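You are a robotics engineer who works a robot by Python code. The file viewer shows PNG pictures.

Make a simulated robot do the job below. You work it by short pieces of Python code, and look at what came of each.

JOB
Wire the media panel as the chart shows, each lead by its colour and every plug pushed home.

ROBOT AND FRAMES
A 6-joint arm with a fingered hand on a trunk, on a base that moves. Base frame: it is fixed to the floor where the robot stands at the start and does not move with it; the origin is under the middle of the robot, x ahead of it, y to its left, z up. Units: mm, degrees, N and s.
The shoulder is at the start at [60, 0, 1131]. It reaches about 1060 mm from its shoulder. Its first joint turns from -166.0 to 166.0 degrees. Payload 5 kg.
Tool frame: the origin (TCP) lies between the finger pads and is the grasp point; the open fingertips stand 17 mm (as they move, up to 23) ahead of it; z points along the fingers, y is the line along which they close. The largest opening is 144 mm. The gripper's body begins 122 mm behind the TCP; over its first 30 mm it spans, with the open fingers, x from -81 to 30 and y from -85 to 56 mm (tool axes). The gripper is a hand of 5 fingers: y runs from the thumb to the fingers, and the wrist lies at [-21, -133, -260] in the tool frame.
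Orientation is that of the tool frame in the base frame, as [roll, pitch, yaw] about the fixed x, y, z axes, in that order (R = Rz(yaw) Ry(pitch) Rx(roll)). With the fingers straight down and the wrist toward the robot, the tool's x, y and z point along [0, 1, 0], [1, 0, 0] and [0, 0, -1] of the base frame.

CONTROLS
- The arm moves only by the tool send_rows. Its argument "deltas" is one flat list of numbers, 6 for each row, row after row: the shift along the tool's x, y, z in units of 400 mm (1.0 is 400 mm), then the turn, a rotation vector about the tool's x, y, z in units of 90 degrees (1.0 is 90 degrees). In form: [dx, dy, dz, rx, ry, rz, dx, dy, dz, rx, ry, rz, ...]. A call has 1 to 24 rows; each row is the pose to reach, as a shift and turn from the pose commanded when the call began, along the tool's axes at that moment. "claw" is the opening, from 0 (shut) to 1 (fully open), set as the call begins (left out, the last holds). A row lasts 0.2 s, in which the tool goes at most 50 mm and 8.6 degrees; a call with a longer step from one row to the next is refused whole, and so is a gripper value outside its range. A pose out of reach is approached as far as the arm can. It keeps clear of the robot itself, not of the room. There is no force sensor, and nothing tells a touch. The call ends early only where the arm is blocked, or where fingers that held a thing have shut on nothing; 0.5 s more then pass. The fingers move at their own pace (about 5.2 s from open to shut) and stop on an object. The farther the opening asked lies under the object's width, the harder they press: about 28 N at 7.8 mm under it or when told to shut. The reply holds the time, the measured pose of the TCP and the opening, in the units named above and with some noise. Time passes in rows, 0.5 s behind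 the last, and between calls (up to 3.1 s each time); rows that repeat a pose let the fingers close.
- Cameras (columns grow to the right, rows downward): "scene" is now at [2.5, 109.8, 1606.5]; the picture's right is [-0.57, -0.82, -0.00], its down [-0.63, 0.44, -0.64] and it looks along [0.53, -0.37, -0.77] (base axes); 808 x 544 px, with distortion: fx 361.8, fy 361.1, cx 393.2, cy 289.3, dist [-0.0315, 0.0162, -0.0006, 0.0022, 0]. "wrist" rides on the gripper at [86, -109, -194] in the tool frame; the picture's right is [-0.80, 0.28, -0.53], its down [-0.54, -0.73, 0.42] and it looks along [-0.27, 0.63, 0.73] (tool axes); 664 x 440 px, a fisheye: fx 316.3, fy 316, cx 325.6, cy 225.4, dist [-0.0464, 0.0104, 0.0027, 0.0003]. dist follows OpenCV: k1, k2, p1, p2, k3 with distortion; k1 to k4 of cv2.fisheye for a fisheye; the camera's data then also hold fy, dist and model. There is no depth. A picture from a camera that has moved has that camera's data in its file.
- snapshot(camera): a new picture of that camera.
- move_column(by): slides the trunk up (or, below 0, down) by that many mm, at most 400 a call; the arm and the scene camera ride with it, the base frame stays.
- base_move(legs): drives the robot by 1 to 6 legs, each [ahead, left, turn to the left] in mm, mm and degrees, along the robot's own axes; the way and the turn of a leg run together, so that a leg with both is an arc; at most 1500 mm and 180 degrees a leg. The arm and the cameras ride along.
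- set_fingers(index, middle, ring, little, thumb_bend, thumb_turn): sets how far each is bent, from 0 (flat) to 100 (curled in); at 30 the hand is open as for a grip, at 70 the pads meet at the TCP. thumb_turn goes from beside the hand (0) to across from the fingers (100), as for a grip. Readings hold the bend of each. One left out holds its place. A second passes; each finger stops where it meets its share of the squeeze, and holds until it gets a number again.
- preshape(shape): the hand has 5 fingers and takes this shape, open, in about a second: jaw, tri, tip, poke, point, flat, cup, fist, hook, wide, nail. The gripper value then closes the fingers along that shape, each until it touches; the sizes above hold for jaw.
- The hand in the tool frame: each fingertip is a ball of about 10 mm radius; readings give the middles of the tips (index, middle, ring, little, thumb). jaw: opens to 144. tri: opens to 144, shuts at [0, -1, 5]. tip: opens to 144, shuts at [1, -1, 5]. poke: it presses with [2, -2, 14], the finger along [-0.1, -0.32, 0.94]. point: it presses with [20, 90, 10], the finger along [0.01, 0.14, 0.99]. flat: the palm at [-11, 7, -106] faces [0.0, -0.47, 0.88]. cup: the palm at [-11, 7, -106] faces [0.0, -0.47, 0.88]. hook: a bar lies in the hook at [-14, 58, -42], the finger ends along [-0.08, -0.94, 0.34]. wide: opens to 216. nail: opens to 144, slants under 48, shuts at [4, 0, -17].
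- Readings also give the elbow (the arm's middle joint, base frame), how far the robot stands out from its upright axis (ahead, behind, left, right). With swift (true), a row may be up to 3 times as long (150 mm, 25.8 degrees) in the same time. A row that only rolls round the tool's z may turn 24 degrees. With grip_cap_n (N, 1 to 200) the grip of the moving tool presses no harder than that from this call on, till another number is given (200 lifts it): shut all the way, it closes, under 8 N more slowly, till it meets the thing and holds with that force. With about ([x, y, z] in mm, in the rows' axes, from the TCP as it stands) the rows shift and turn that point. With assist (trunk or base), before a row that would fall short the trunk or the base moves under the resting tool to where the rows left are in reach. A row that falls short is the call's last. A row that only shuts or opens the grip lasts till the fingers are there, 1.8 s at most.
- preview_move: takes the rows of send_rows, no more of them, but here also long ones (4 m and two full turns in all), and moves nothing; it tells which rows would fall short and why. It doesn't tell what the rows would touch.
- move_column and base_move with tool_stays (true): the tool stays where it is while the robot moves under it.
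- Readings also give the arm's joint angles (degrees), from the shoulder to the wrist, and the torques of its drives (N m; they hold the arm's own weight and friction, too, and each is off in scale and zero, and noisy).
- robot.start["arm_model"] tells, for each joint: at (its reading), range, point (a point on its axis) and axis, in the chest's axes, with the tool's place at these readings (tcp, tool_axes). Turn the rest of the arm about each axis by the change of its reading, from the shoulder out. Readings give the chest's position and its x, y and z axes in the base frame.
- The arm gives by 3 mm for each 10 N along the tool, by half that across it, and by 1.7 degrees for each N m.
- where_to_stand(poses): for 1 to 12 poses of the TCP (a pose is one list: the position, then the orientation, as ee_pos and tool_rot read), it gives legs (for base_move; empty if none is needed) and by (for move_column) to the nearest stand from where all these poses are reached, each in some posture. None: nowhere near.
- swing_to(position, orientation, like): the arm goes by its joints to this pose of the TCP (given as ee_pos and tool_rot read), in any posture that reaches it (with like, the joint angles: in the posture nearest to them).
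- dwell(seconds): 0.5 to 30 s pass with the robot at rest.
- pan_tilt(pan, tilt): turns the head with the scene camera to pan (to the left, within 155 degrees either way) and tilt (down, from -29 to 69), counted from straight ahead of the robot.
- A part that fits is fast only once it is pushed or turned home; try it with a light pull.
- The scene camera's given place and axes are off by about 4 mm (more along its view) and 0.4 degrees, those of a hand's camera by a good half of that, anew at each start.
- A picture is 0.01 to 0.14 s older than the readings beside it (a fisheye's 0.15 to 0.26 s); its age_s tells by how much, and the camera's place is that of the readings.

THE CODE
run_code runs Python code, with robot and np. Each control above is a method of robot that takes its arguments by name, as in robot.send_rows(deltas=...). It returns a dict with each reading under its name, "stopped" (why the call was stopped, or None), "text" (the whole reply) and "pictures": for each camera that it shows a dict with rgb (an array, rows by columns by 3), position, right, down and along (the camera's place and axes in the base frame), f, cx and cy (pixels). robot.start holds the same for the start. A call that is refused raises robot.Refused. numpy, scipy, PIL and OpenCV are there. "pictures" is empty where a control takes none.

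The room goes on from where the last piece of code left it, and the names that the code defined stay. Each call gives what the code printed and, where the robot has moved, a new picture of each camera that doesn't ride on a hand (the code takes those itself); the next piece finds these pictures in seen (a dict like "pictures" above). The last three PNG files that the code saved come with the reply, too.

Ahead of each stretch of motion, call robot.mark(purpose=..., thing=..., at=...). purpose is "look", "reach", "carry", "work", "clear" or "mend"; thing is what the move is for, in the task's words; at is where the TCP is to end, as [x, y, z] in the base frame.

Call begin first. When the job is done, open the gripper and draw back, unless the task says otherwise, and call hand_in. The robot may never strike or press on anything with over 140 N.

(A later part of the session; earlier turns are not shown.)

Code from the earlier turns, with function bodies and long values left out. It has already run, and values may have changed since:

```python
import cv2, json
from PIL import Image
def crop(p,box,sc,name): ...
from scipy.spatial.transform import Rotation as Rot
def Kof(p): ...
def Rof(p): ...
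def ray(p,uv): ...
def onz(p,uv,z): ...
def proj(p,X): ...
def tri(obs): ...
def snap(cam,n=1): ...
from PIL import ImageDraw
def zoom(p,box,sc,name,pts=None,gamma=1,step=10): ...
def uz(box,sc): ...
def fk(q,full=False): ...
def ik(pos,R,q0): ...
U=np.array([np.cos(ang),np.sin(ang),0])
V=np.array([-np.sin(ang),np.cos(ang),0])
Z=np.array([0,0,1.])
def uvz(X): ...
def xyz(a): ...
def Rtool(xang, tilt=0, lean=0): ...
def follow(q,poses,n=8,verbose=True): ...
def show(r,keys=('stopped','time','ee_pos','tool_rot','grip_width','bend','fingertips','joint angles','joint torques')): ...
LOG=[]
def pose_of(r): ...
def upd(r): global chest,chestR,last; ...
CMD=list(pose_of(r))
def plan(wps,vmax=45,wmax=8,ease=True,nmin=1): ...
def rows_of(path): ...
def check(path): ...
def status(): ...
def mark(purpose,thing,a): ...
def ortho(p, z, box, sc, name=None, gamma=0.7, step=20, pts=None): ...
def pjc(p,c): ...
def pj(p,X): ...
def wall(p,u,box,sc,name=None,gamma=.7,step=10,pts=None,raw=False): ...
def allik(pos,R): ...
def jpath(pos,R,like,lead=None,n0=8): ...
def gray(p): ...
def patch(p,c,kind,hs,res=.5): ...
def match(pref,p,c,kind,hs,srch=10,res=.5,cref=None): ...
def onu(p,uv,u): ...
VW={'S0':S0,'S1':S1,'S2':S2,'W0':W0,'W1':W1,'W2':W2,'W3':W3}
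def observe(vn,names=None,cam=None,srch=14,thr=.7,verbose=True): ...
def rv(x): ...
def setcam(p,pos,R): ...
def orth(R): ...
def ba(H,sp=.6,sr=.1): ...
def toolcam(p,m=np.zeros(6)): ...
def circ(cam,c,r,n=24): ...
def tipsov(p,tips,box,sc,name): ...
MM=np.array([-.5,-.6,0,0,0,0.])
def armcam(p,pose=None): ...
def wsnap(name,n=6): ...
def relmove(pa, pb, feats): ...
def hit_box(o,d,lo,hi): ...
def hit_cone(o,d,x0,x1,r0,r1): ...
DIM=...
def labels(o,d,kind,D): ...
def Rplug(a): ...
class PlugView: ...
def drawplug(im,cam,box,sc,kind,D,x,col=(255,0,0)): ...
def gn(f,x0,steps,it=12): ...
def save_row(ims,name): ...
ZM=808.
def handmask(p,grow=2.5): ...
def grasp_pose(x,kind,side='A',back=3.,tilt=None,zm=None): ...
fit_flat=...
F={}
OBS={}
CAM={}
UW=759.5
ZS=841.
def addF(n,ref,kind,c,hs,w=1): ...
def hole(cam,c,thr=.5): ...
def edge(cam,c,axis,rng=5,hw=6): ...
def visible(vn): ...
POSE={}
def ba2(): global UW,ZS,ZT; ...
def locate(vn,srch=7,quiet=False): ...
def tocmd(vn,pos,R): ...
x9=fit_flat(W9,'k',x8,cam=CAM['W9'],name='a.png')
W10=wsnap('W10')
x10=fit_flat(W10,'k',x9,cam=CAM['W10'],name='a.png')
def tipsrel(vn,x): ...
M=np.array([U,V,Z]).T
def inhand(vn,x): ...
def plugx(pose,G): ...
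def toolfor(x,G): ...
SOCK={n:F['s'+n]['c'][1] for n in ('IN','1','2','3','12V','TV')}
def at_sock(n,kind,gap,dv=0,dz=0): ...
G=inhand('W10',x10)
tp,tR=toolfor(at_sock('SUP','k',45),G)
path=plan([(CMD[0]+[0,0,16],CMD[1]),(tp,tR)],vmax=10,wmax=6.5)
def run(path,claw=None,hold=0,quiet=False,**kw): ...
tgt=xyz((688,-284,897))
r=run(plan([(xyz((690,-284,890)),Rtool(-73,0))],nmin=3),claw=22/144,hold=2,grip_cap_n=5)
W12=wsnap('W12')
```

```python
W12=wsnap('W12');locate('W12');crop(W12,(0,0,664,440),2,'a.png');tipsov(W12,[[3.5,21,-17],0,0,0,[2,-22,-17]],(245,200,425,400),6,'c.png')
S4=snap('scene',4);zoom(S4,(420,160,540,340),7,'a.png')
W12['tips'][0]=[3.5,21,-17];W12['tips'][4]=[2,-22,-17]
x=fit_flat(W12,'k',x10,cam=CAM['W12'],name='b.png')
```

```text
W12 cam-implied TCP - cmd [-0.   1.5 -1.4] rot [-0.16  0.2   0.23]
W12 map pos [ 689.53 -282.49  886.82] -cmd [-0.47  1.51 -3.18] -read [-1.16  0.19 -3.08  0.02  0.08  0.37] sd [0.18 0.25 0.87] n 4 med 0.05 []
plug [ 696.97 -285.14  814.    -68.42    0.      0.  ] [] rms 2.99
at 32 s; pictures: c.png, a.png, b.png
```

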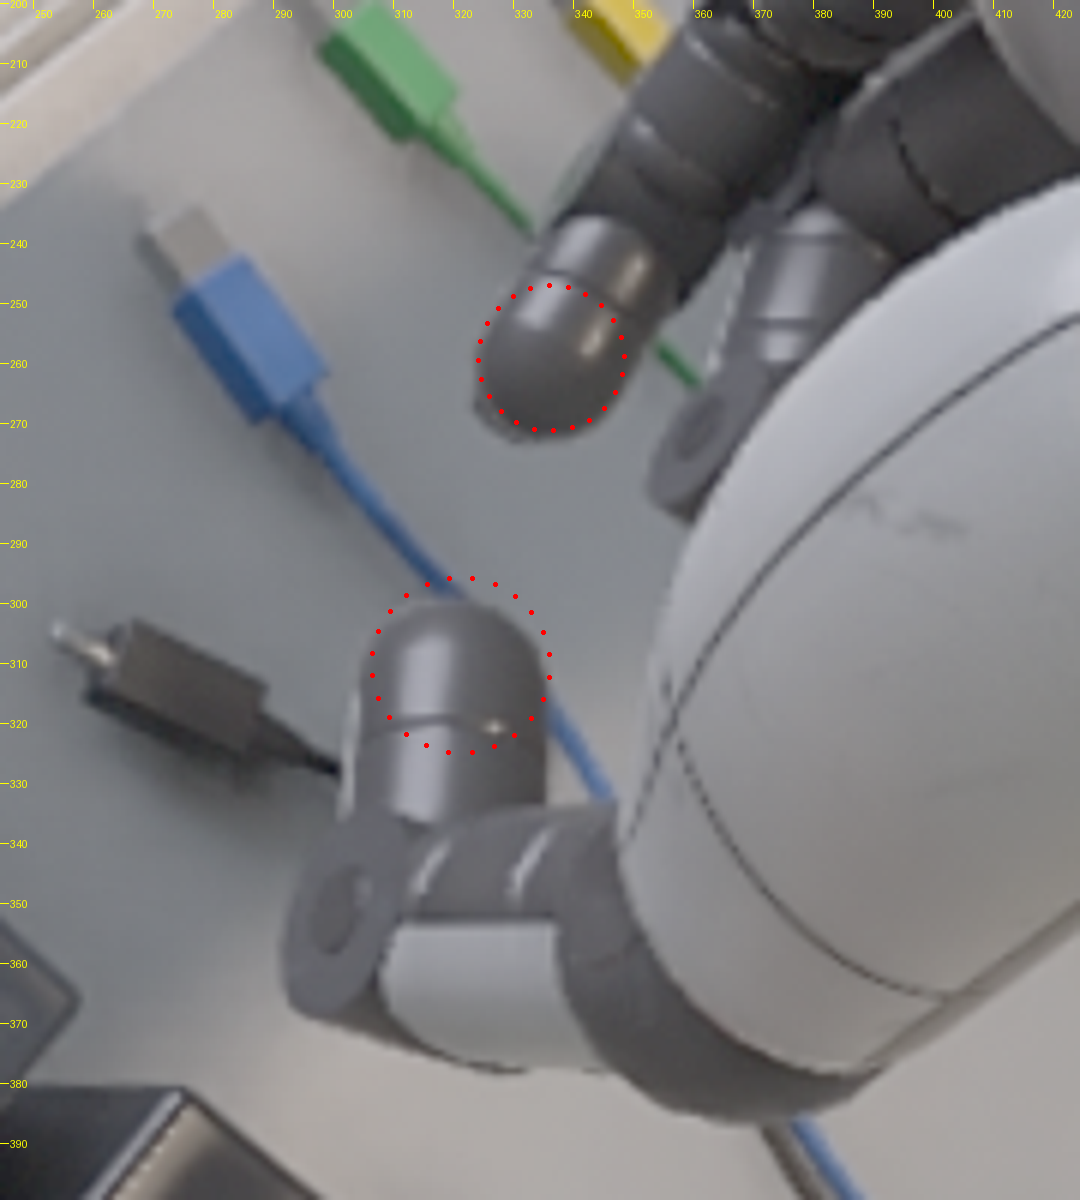

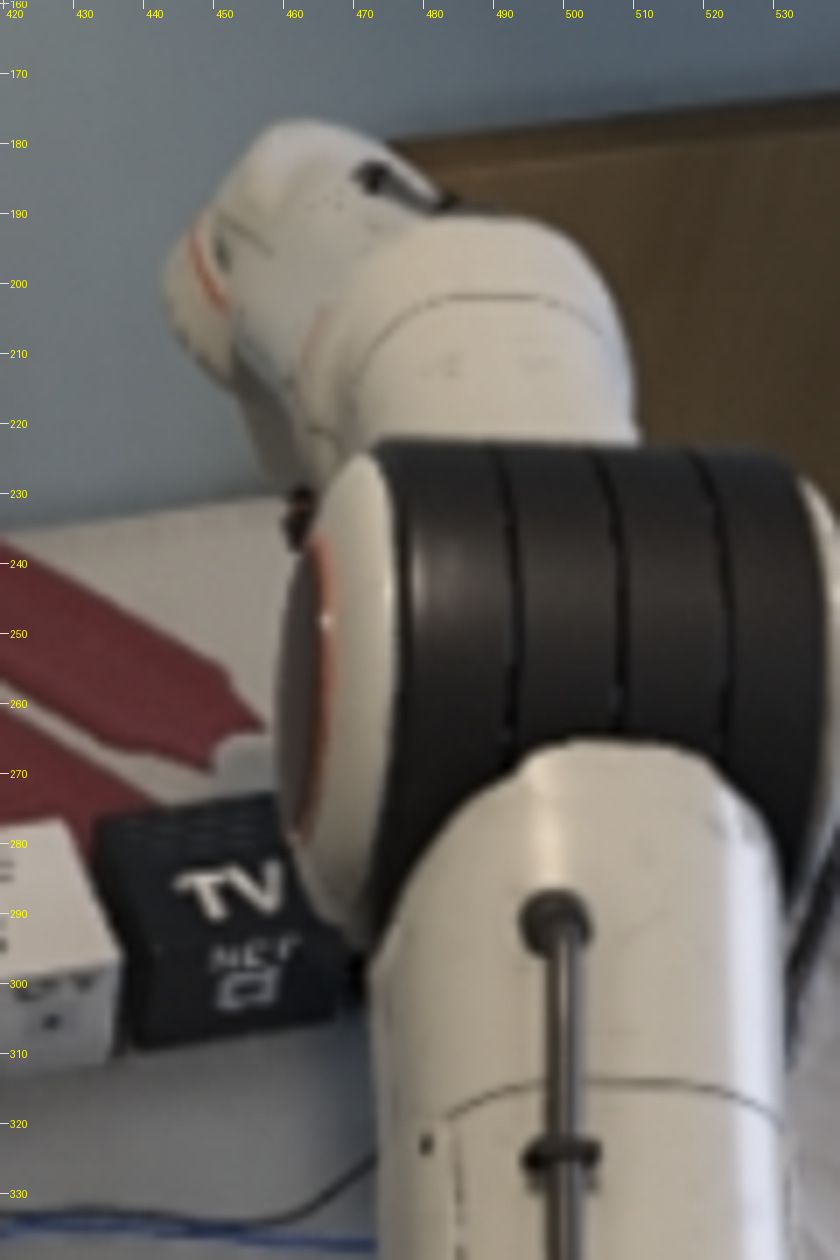

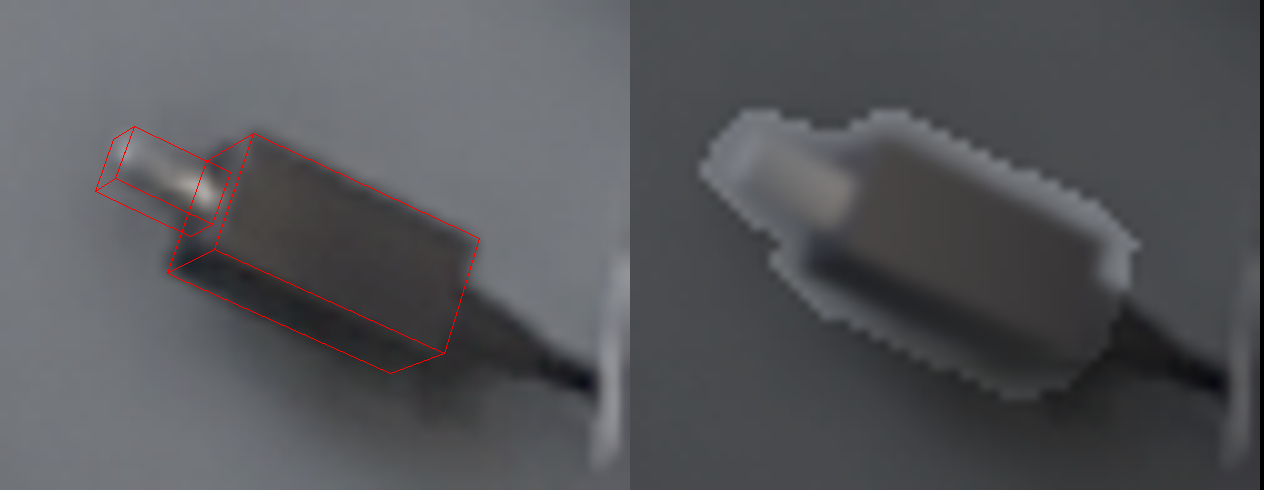

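```python
tc=toolcam(W12,MM)
def onx(uv,x):
    d=ray(tc,[uv])[0];o=tc['position'];return (o+d*(x-o[0])/d[0]).round(1)
for n,uv,xs in [('thumb tip c',(320,314.5),(1,3,5)),('IP disc',(301,351),(12,15,18)),('IP disc edge',(296,368),(12,15,18)),('mid edge',(325,378),(0,4,8)),('MCP edge',(366,386),(0,5,10)),('index tip c',(336,260),(2,4,6)),('mid DIP disc',(360,271),(-3,)),('mid PIP',(385,232),(-12,))]:
    print(n,[onx(uv,a).tolist() for a in xs])
```

```text
thumb tip c [[1.0, -23.2, -13.5], [3.0, -25.2, -17.7], [5.0, -27.2, -21.9]]
IP disc [[12.0, -57.7, -28.3], [15.0, -59.7, -34.9], [18.0, -61.8, -41.6]]
IP disc edge [[12.0, -69.0, -29.6], [15.0, -70.6, -36.2], [18.0, -72.2, -42.8]]
mid edge [[0.0, -71.1, -43.8], [4.0, -72.9, -50.7], [8.0, -74.6, -57.6]]
MCP edge [[0.0, -76.9, -81.1], [5.0, -78.7, -87.7], [10.0, -80.6, -94.2]]
index tip c [[2.0, 24.2, -12.0], [4.0, 21.0, -16.3], [6.0, 17.9, -20.6]]
mid DIP disc [[-3.0, 4.9, -42.4]]
mid PIP [[-12.0, 43.2, -47.8]]
at 32 s; pictures: none, as the robot has not moved
```

```python
PC=np.array([3.5,-2.,-17.])
def pinch_pose(x,head,back,side,h,tilt=0,lean=0):
    R=Rtool(head,tilt,lean);Rp=Rplug([x[3],0,0]);c=np.array([x[0],x[1],ZM+h])-back*Rp[:,0]+side*Rp[:,1]
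    return xyz(c)-R@PC,R
g,Rg=pinch_pose(x,-55,12,-3.5,26);print(uvz(g),uvz(g+Rg@[15,-72,-36]))
mark('reach','black plug',g);r=run(plan([(g+[0,0,40],Rtool(-58)),(g,Rg)],vmax=18,wmax=6))
W13=wsnap('W13');locate('W13');crop(W13,(0,0,664,440),2,'a.png')
def handmask(p,grow=2.5):
    c=toolcam(p,MM);im=Image.new('L',(664,440));d=ImageDraw.Draw(im);t=p['tips']
    for pts_ in (np.r_[circ(c,t[0],9.3+grow*.6),circ(c,t[0]+[0,-3,4],6.5+grow*.6),circ(c,t[0]+[2,35,-25],10+grow)],np.r_[circ(c,t[4],10+grow*.6),circ(c,t[4]+[1,-33,-16],13+grow*.6)],np.r_[circ(c,t[4]+[1,-33,-16],13+grow*.6),circ(c,t[4]+[2,-40,-70],14+grow)]):
        d.polygon([tuple(q) for q in cv2.convexHull(pts_.astype(np.float32))[:,0]],fill=1)
    s=(t[4][1]+25)*.9
    d.polygon([(346,340-s),(350,305-s),(358,287-s),(351,283),(353,270),(366,240),(420,225),(500,230),(500,440),(346,440)],fill=1)
    return np.array(im)>0
HAND=np.array([(320,265),(355,205),(405,150),(430,143),(470,165),(664,260),(664,440),(490,440),(465,330),(375,388),(294,370),(289,350),(305,300)],np.float32)
x=fit_flat(W13,'k',x,cam=CAM['W13'],name='b.png');tipsrel('W13',x)
```

```text
[ 685.65 -273.55  817.  ] [ 753.23 -244.54  853.  ]
t 33.6 uvz [ 686.2 -273.4  814. ] err [ 0.5  0.1 -3. ] rot err [-0.02 -0.14  0.  ] grip 21.7 tips [4.6, 20.9, -16.3] [3.0, -21.5, -18.5]
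   q [13.2, 56.8, 0.0, 70.1, -56.4, 96.7, 113.8] tq [-1.34, -36.73, -0.19, -13.65, -1.46, 0.91, -0.04]
W13 cam-implied TCP - cmd [ 1.4  0.8 -2.4] rot [ 0.05 -0.1   0.22]
W13 map pos [ 685.39 -272.29  816.76] -cmd [-0.26  1.26 -0.24] -read [-0.8   1.15  2.76 -0.05 -0.07 -0.04] sd [0.2  0.38 0.59] n 5 med 0.05 ['sB']
plug [ 698.48 -284.67  814.    -69.49    0.      0.  ] [] rms 2.65
tips in plug frame [[-6.6, -27.1, 19.0], [-18.7, 13.6, 21.3]]
at 34 s; pictures: scene, a.png, b.png
```

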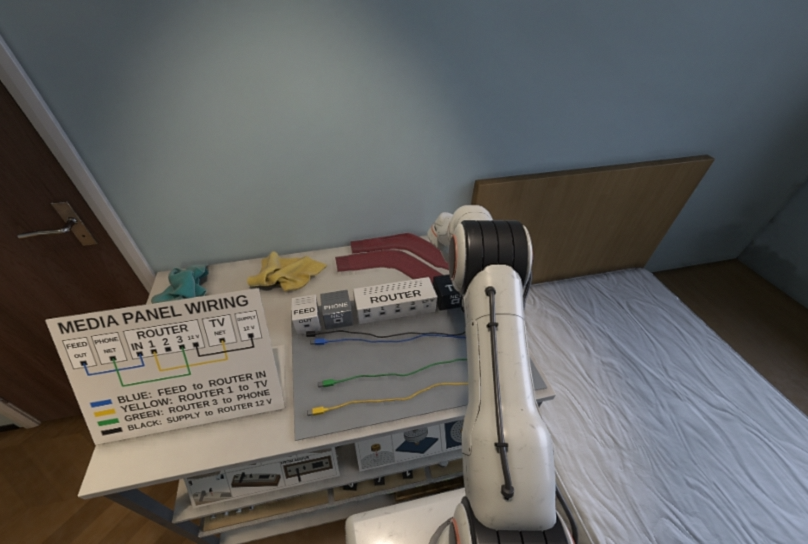

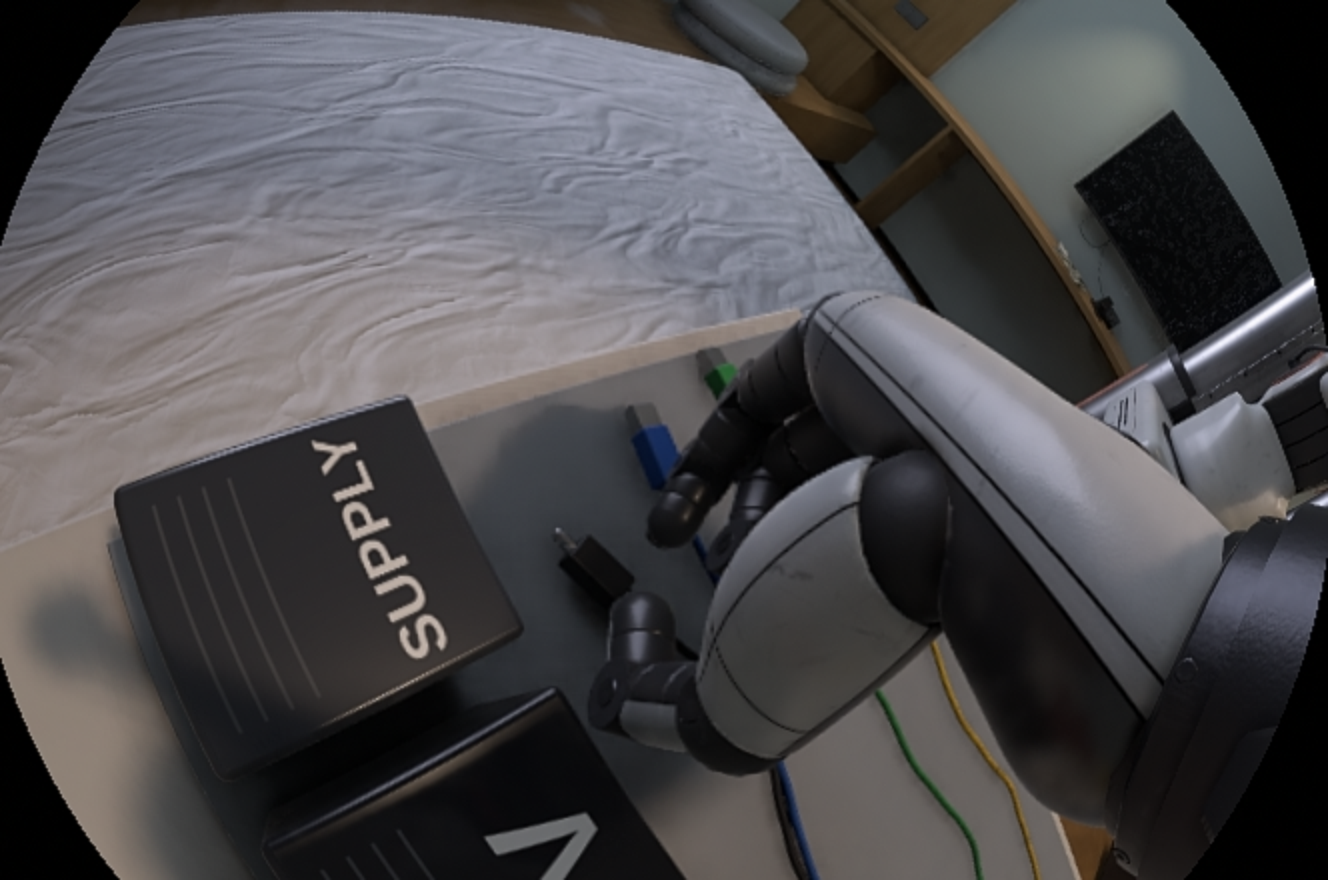

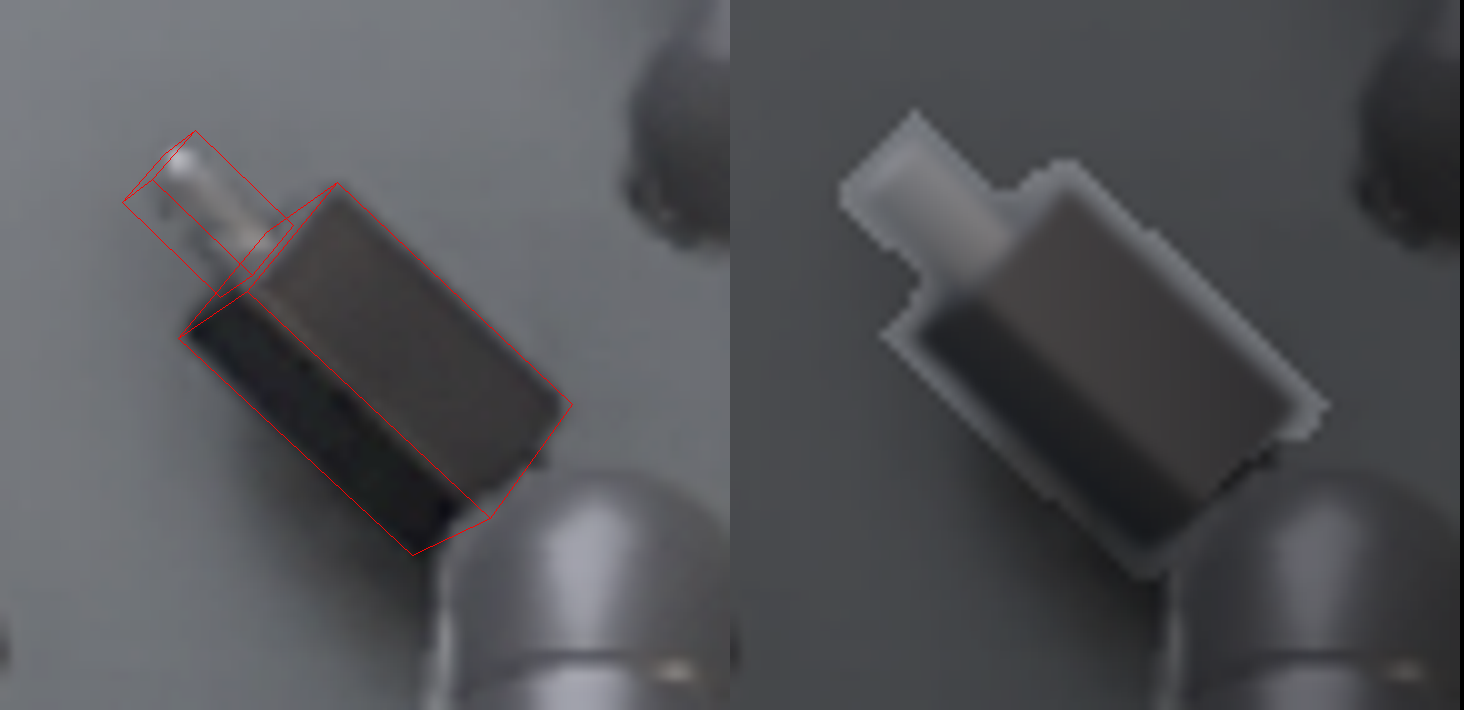

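```python
n_=xyz(Rplug([x[3],0,0])[:,1])
p1=CMD[0]+[0,0,-12.5]+1.0*n_;p2=p1-16*n_
mark('work','black plug',p2);r=run(plan([(p1,CMD[1]),(p2,CMD[1])],vmax=6.5,ease=False))
W14=wsnap('W14');locate('W14');zoom(W14,(245,200,425,400),5,'a.png',gamma=.5)
x=fit_flat(W14,'k',np.array([690,-287,814,-55,0,0.]),cam=CAM['W14'],name='b.png');tipsrel('W14',x)
```

```text
t 34.9 uvz [ 672.6 -276.6  803.7] err [ 1.   2.2 -0.8] rot err [ 0.03 -0.22  0.  ] grip 21.6 tips [4.6, 20.9, -16.3] [3.0, -21.5, -18.5]
   q [13.8, 56.0, 0.0, 73.4, -55.5, 93.4, 115.9] tq [-1.14, -34.88, 0.1, -14.18, -1.67, 1.04, -0.16]
W14 cam-implied TCP - cmd [ 1.2  1.7 -1.6] rot [ 0.01 -0.19  0.18]
W14 map pos [ 671.77 -277.6   803.85] -cmd [ 0.17  1.2  -0.65] -read [-0.8  -1.    0.15 -0.    0.15  0.39] sd [0.25 0.41 0.62] n 5 med 0.07 []
plug [ 689.85 -288.38  814.    -46.12    0.      0.  ] [] rms 2.62
tips in plug frame [[-18.8, -26.9, 6.1], [-14.2, 15.2, 8.4]]
at 35 s; pictures: scene, a.png, b.png
```

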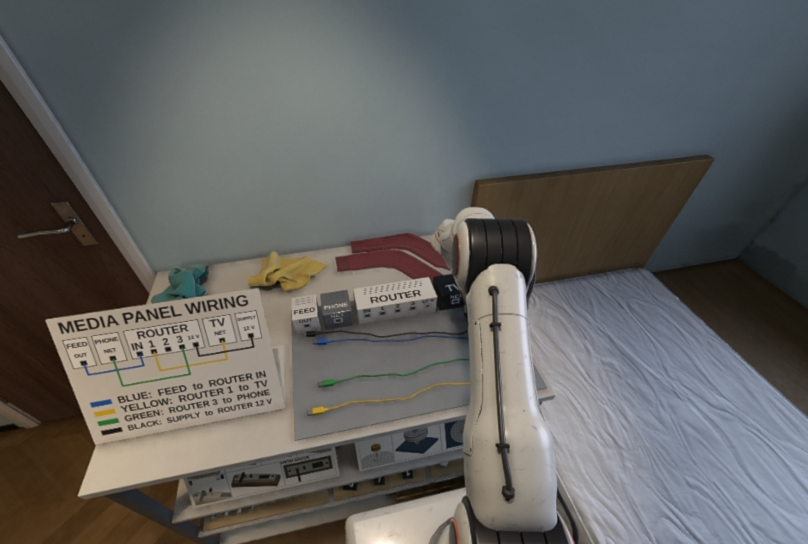

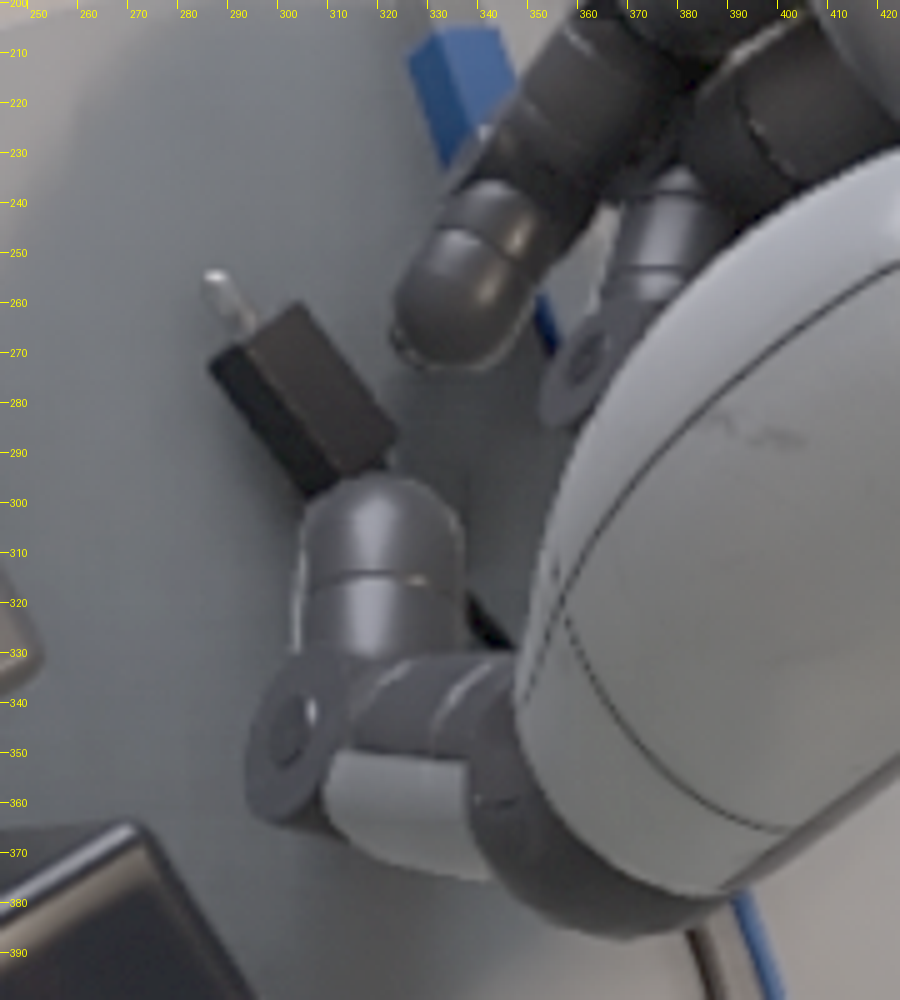

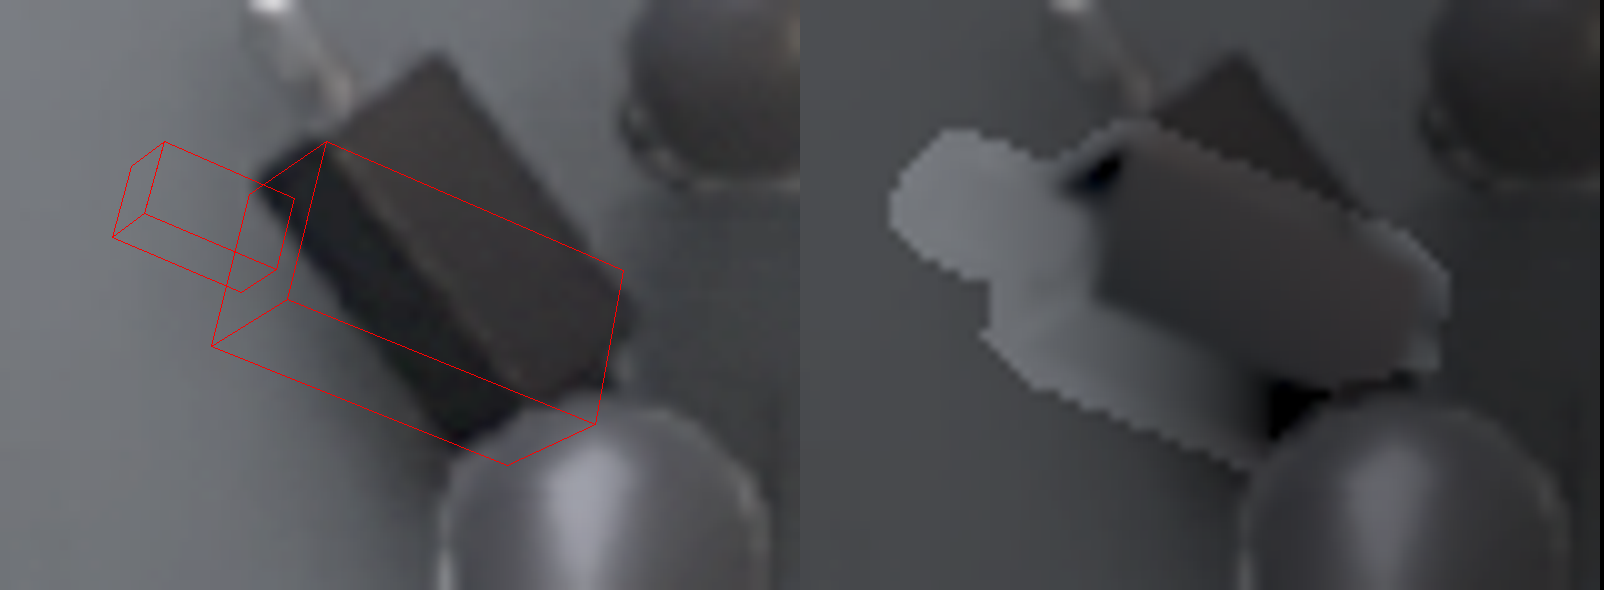

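```python
def guess(cam,back_uv,front_uv,h=12):
    a,b=uvz(onz(cam,[back_uv,front_uv],ZM+h));c=(a+b)/2;return np.array([c[0],c[1],ZM+h/2,np.degrees(np.arctan2(b[1]-a[1],b[0]-a[0])),0,0])
x=fit_flat(W14,'k',guess(CAM['W14'],(318,291),(299,265)),cam=CAM['W14'],name='b.png');tipsrel('W14',x)
PC=np.array([3.8,-.3,-17.4])
g,Rg=pinch_pose(x,x[3]-2,3,0,12);print(uvz(g),[uvz(g+Rg@a) for a in([15,-67,-36],[5,-70,-55],[5,-76,-85])])
for n,uv,xs in [('IP disc',(303,346),(15,)),('IP disc edge',(298,364),(15,)),('mid edge',(328,374),(4,)),('MCP edge',(368,387),(5,))]:
    print(n,[onx(uv,a).tolist() for a in xs])
```

```text
plug [ 685.56 -291.18  814.    -79.75    0.      0.  ] [] rms 2.6
tips in plug frame [[-2.8, -28.1, 6.1], [-22.2, 9.6, 8.4]]
[ 684.18 -284.51  802.6 ] [array([ 752.64, -289.74,  838.6 ]), array([ 754.18, -279.41,  857.6 ]), array([ 760.11, -278.55,  887.6 ])]
IP disc [[15.0, -56.5, -35.2]]
IP disc edge [[15.0, -68.2, -37.0]]
mid edge [[4.0, -70.6, -52.4]]
MCP edge [[5.0, -79.3, -89.2]]
at 35 s; pictures: b.png
```

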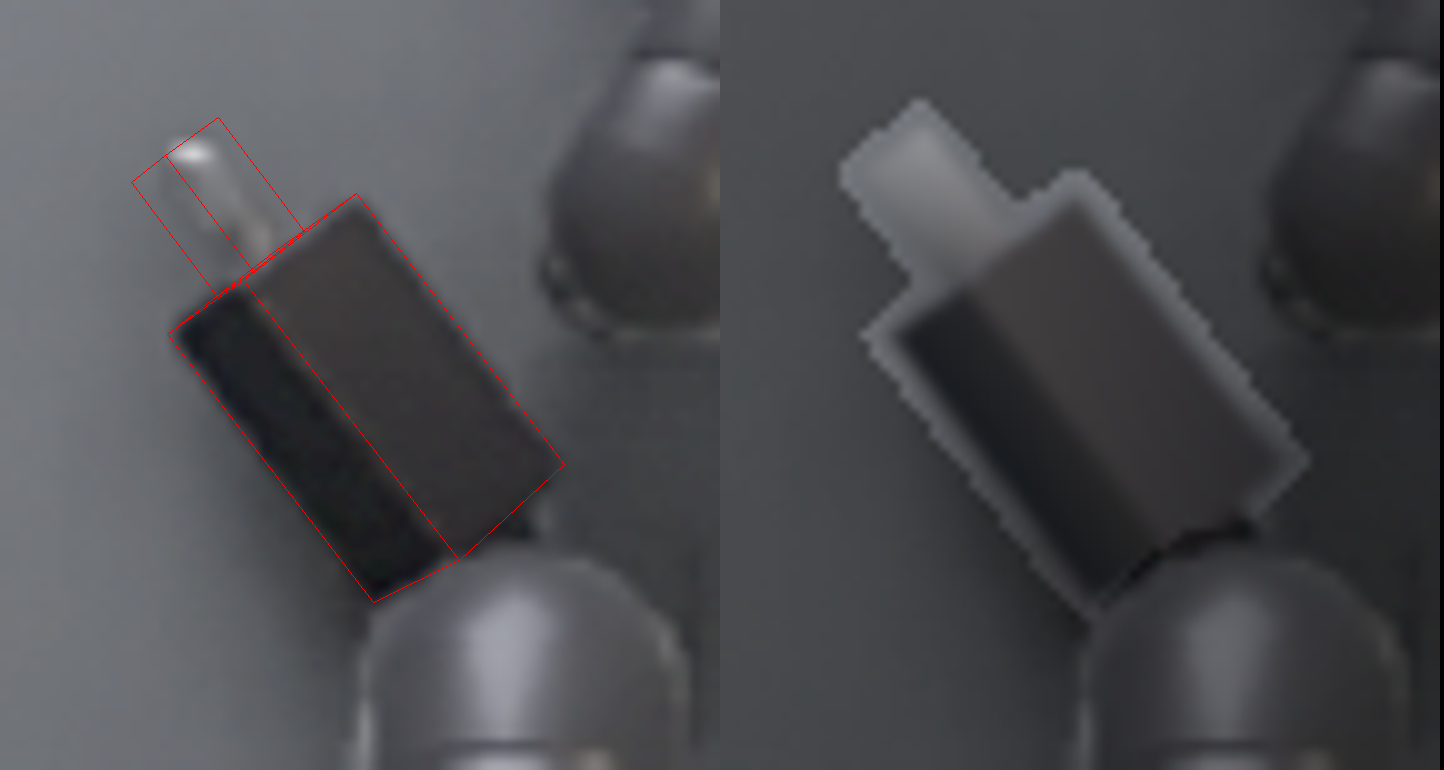

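```python
g,Rg=pinch_pose(x,x[3]-2,4.5,0,13.5);gc,Rc=tocmd('W14',g,Rg)
g1,R1=tocmd('W14',*pinch_pose(x,-68,10,0,15))
mark('reach','black plug',gc);r=run(plan([(g1,R1),(gc,Rc)],vmax=8,wmax=6.5))
W15=wsnap('W15');locate('W15');zoom(W15,(225,200,425,420),5,'a.png',gamma=.5)
x=fit_flat(W15,'k',x,cam=CAM['W15'],name='b.png');tipsrel('W15',x)
```

```text
t 36.5 uvz [ 683.7 -283.1  803.6] err [-0.   1.1 -1.1] rot err [-0.41 -0.03 -0.06] grip 21.6 tips [3.4, 20.8, -15.5] [3.0, -21.5, -18.5]
   q [17.6, 66.9, 0.0, 52.8, -53.7, 115.7, 119.9] tq [-0.89, -38.76, 0.27, -14.14, -1.03, 1.16, -0.03]
W15 cam-implied TCP - cmd [ 1.4  1.3 -2.4] rot [-0.26 -0.12  0.07]
W15 map pos [ 684.7  -281.95  803.94] -cmd [ 0.95  2.29 -0.81] -read [ 0.97  1.14  0.34 -0.02  0.01  0.28] sd [0.46 0.97 1.87] n 1 med 0.0 []
plug [ 686.01 -290.86  814.    -81.48    0.      0.  ] [] rms 2.95
tips in plug frame [[-5.9, -20.8, 5.5], [-6.0, 21.5, 8.4]]
at 37 s; pictures: scene, a.png, b.png
```

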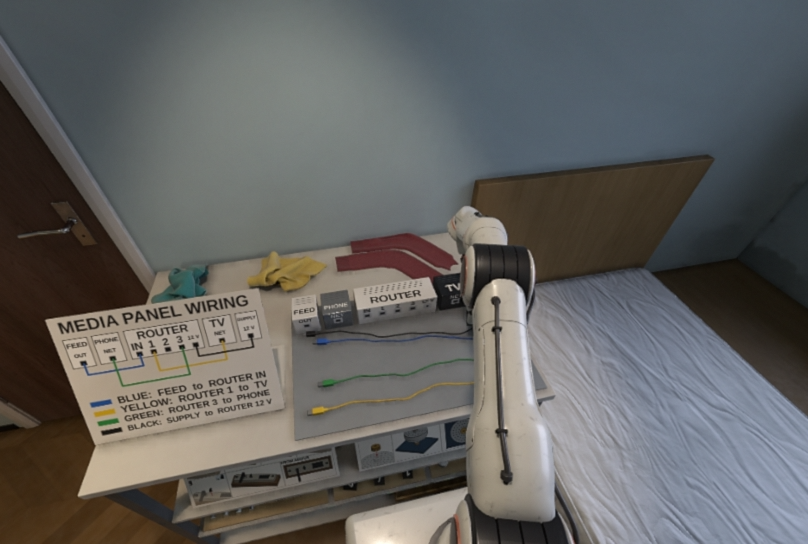

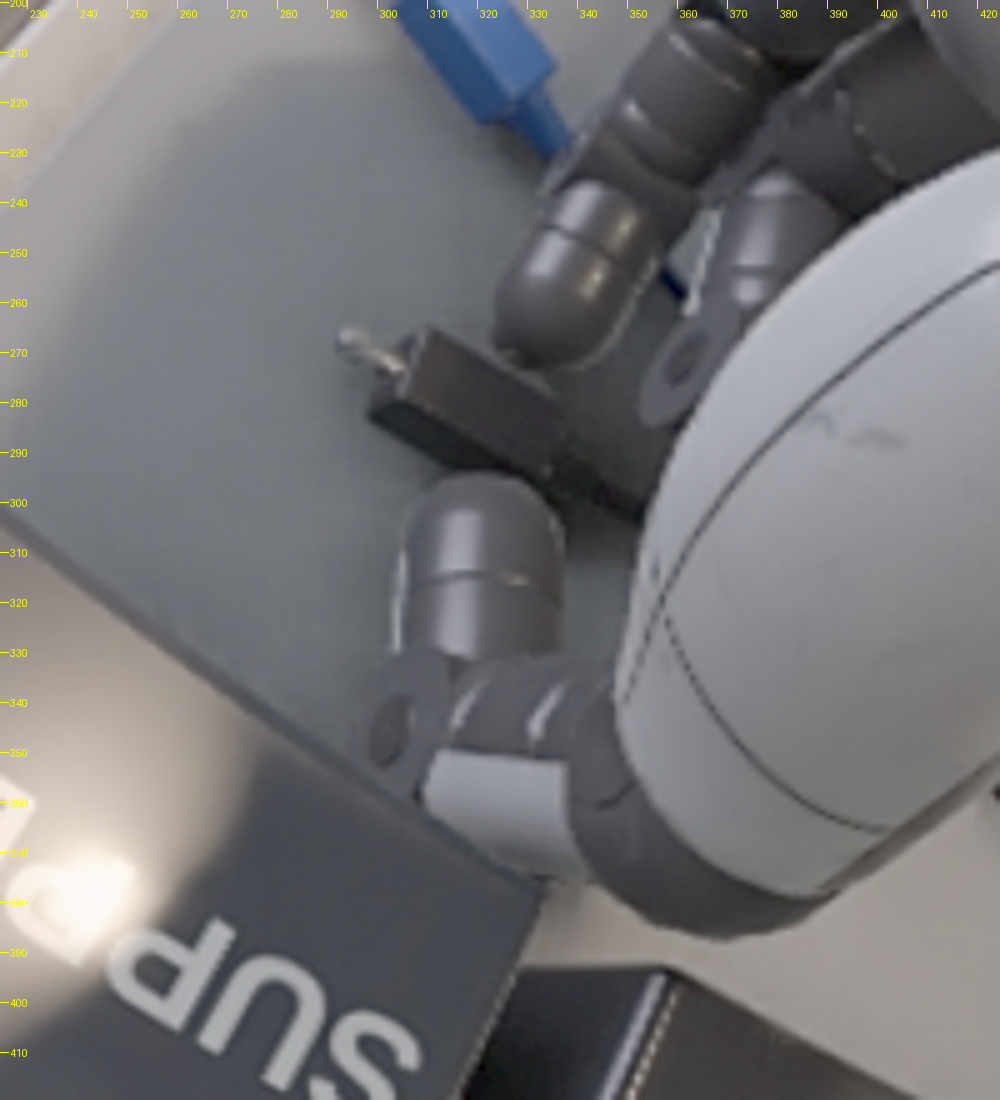

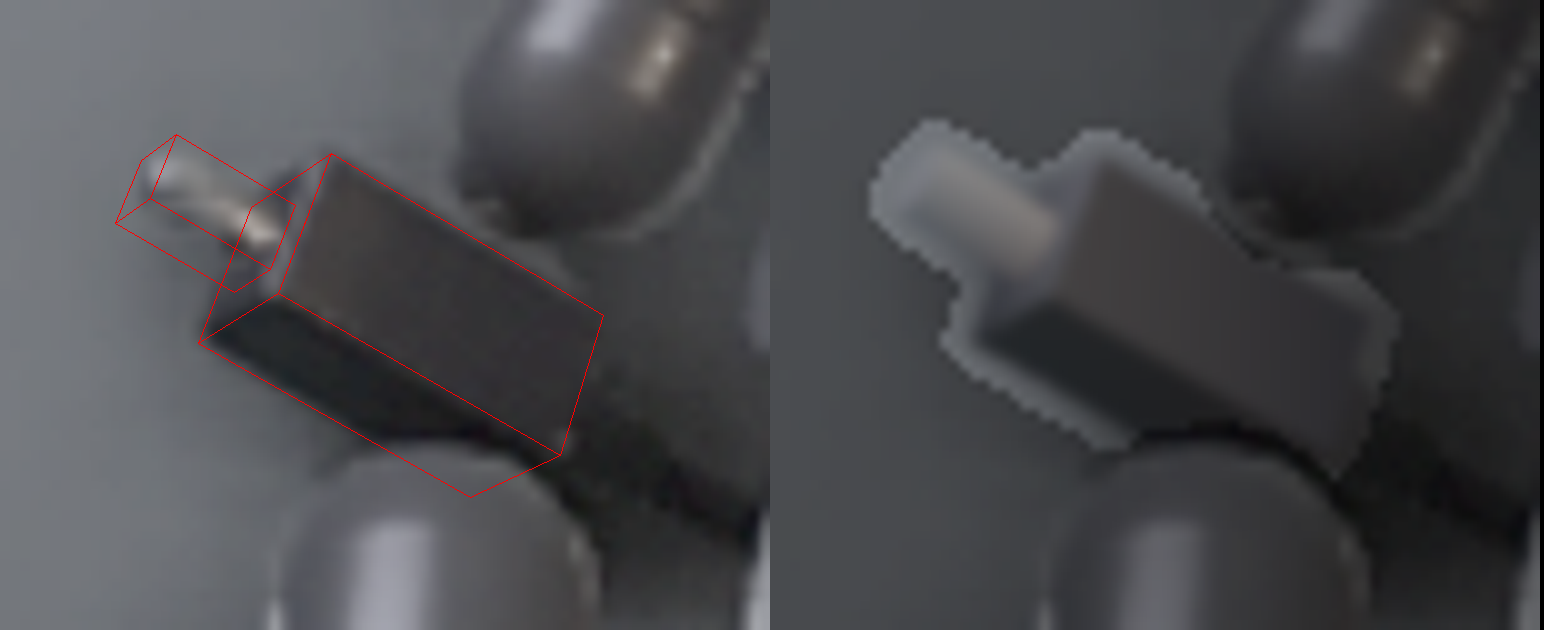

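```python
f_=xyz(Rplug(x[3:])[:,0]);p1=CMD[0]+[0,0,-2.2]+1.5*f_
mark('reach','black plug',p1);r=run([(p1,CMD[1])])
r=run([(p1,CMD[1])],claw=0,grip_cap_n=5,hold=1)
W16=wsnap('W16');locate('W16');zoom(W16,(270,230,380,350),8,'a.png',gamma=.5)
x16=fit_flat(W16,'k',x,cam=CAM['W16'],name='b.png');tipsrel('W16',x16)
```

```text
t 37.0 uvz [ 686.3 -284.5  801.6] err [ 2.4  1.2 -0.9] rot err [-0.4  -0.13  0.04] grip 21.6 tips [3.4, 20.8, -15.5] [3.0, -21.5, -18.5]
   q [17.7, 67.3, 0.0, 52.3, -53.8, 115.7, 119.7] tq [-1.0, -38.72, 0.14, -14.11, -1.02, 1.2, -0.06]
t 38.5 uvz [ 686.3 -284.3  801.6] err [ 2.3  1.4 -0.9] rot err [-0.29 -0.22  0.04] grip 9.4 tips [4.9, 14.1, -16.2] [2.1, -17.5, -17.9]
   q [17.7, 67.2, 0.0, 52.4, -53.7, 115.6, 119.7] tq [-0.9, -38.4, -0.05, -14.5, -1.09, 1.19, -0.05]
W16 cam-implied TCP - cmd [ 2.   0.3 -1.6] rot [-0.22 -0.16  0.25]
W16 map pos [ 684.84 -284.61  801.65] -cmd [ 0.87  1.11 -0.89] -read [-1.44 -0.29  0.05  0.01 -0.03  0.24] sd [0.45 0.98 1.81] n 1 med 0.0 []
plug [ 686.07 -291.18  814.    -85.28    0.      0.  ] [] rms 3.77
tips in plug frame [[-1.0, -14.5, 3.8], [-5.7, 16.9, 5.6]]
at 39 s; pictures: scene, a.png, b.png
```

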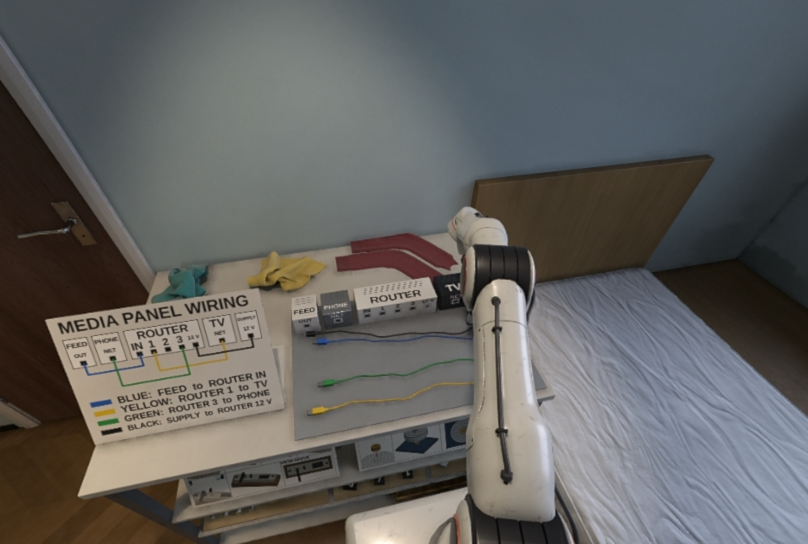

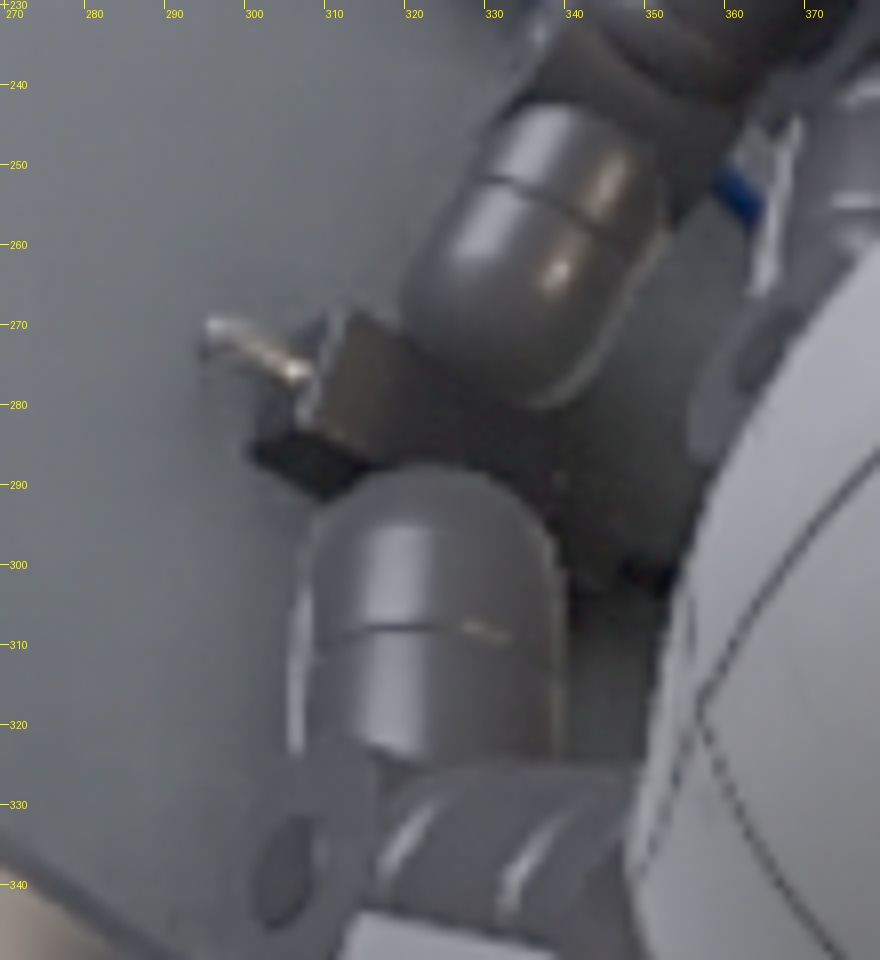

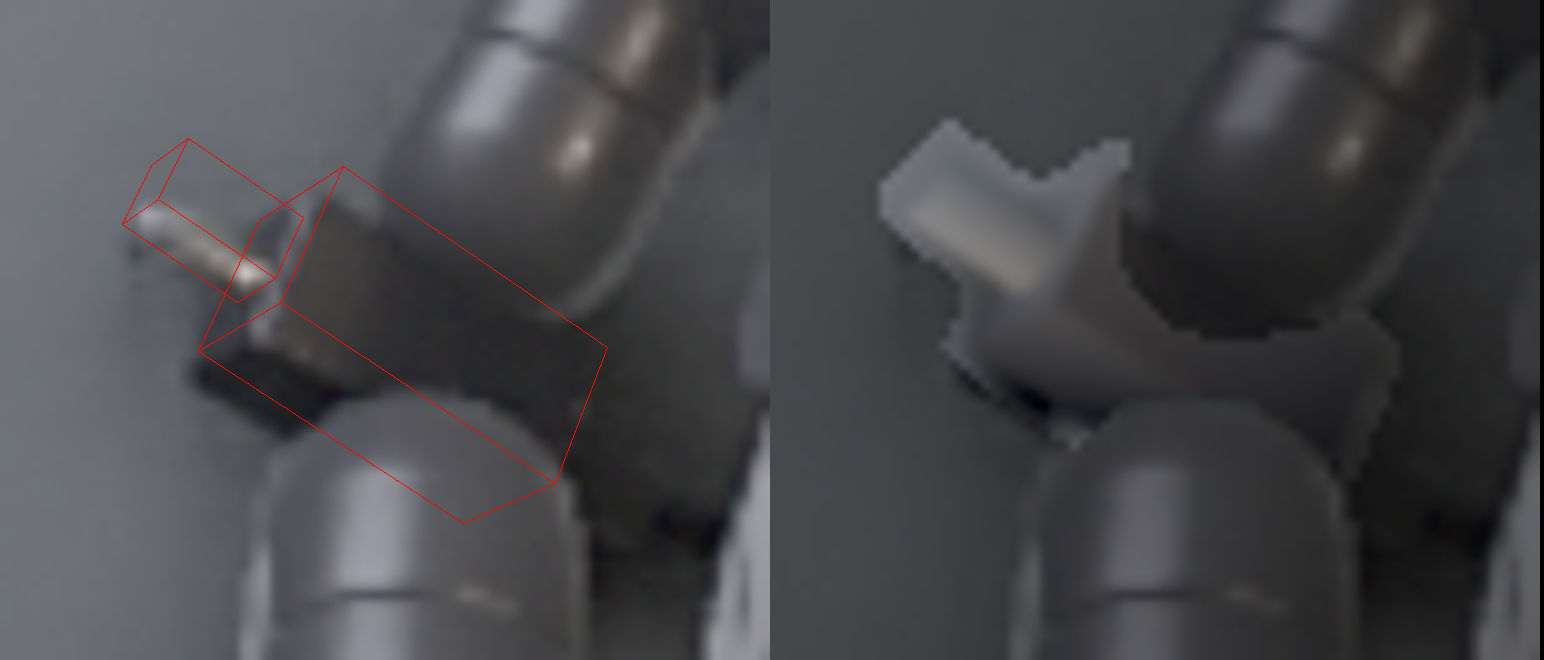

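```python
p1=CMD[0]+[0,0,-3.]
mark('mend','black plug',p1);r=run([(CMD[0],CMD[1]),(CMD[0]+[0,0,-1.5],CMD[1]),(p1,CMD[1])],claw=19/144)
W17=wsnap('W17');locate('W17');zoom(W17,(270,230,380,350),8,'a.png',gamma=.5)
x17=fit_flat(W17,'k',x+[2,0,0,0,0,0],cam=CAM['W17'],name='b.png');tipsrel('W17',x17)
```

```text
t 40.1 uvz [ 685.9 -284.1  800.2] err [1.9 1.6 0.7] rot err [-0.3  -0.12  0.04] grip 20.0 tips [3.2, 20.1, -16.5] [3.5, -20.5, -17.6]
   q [17.7, 67.2, 0.0, 52.6, -53.6, 115.3, 120.0] tq [-1.14, -36.09, 0.11, -13.78, -1.02, 0.77, -0.18]
W17 cam-implied TCP - cmd [1.1 2.4 0.1] rot [-0.29 -0.18  0.12]
W17 map pos [ 683.94 -284.18  800.41] -cmd [-0.03  1.53  0.87] -read [-1.96 -0.05  0.21  0.   -0.04  0.24] sd [0.46 0.99 1.81] n 1 med 0.0 []
plug [ 688.19 -291.28  814.    -77.98    0.      0.  ] [] rms 2.95
tips in plug frame [[-6.1, -23.0, 2.9], [-3.0, 17.5, 4.0]]
at 40 s; pictures: scene, a.png, b.png
```

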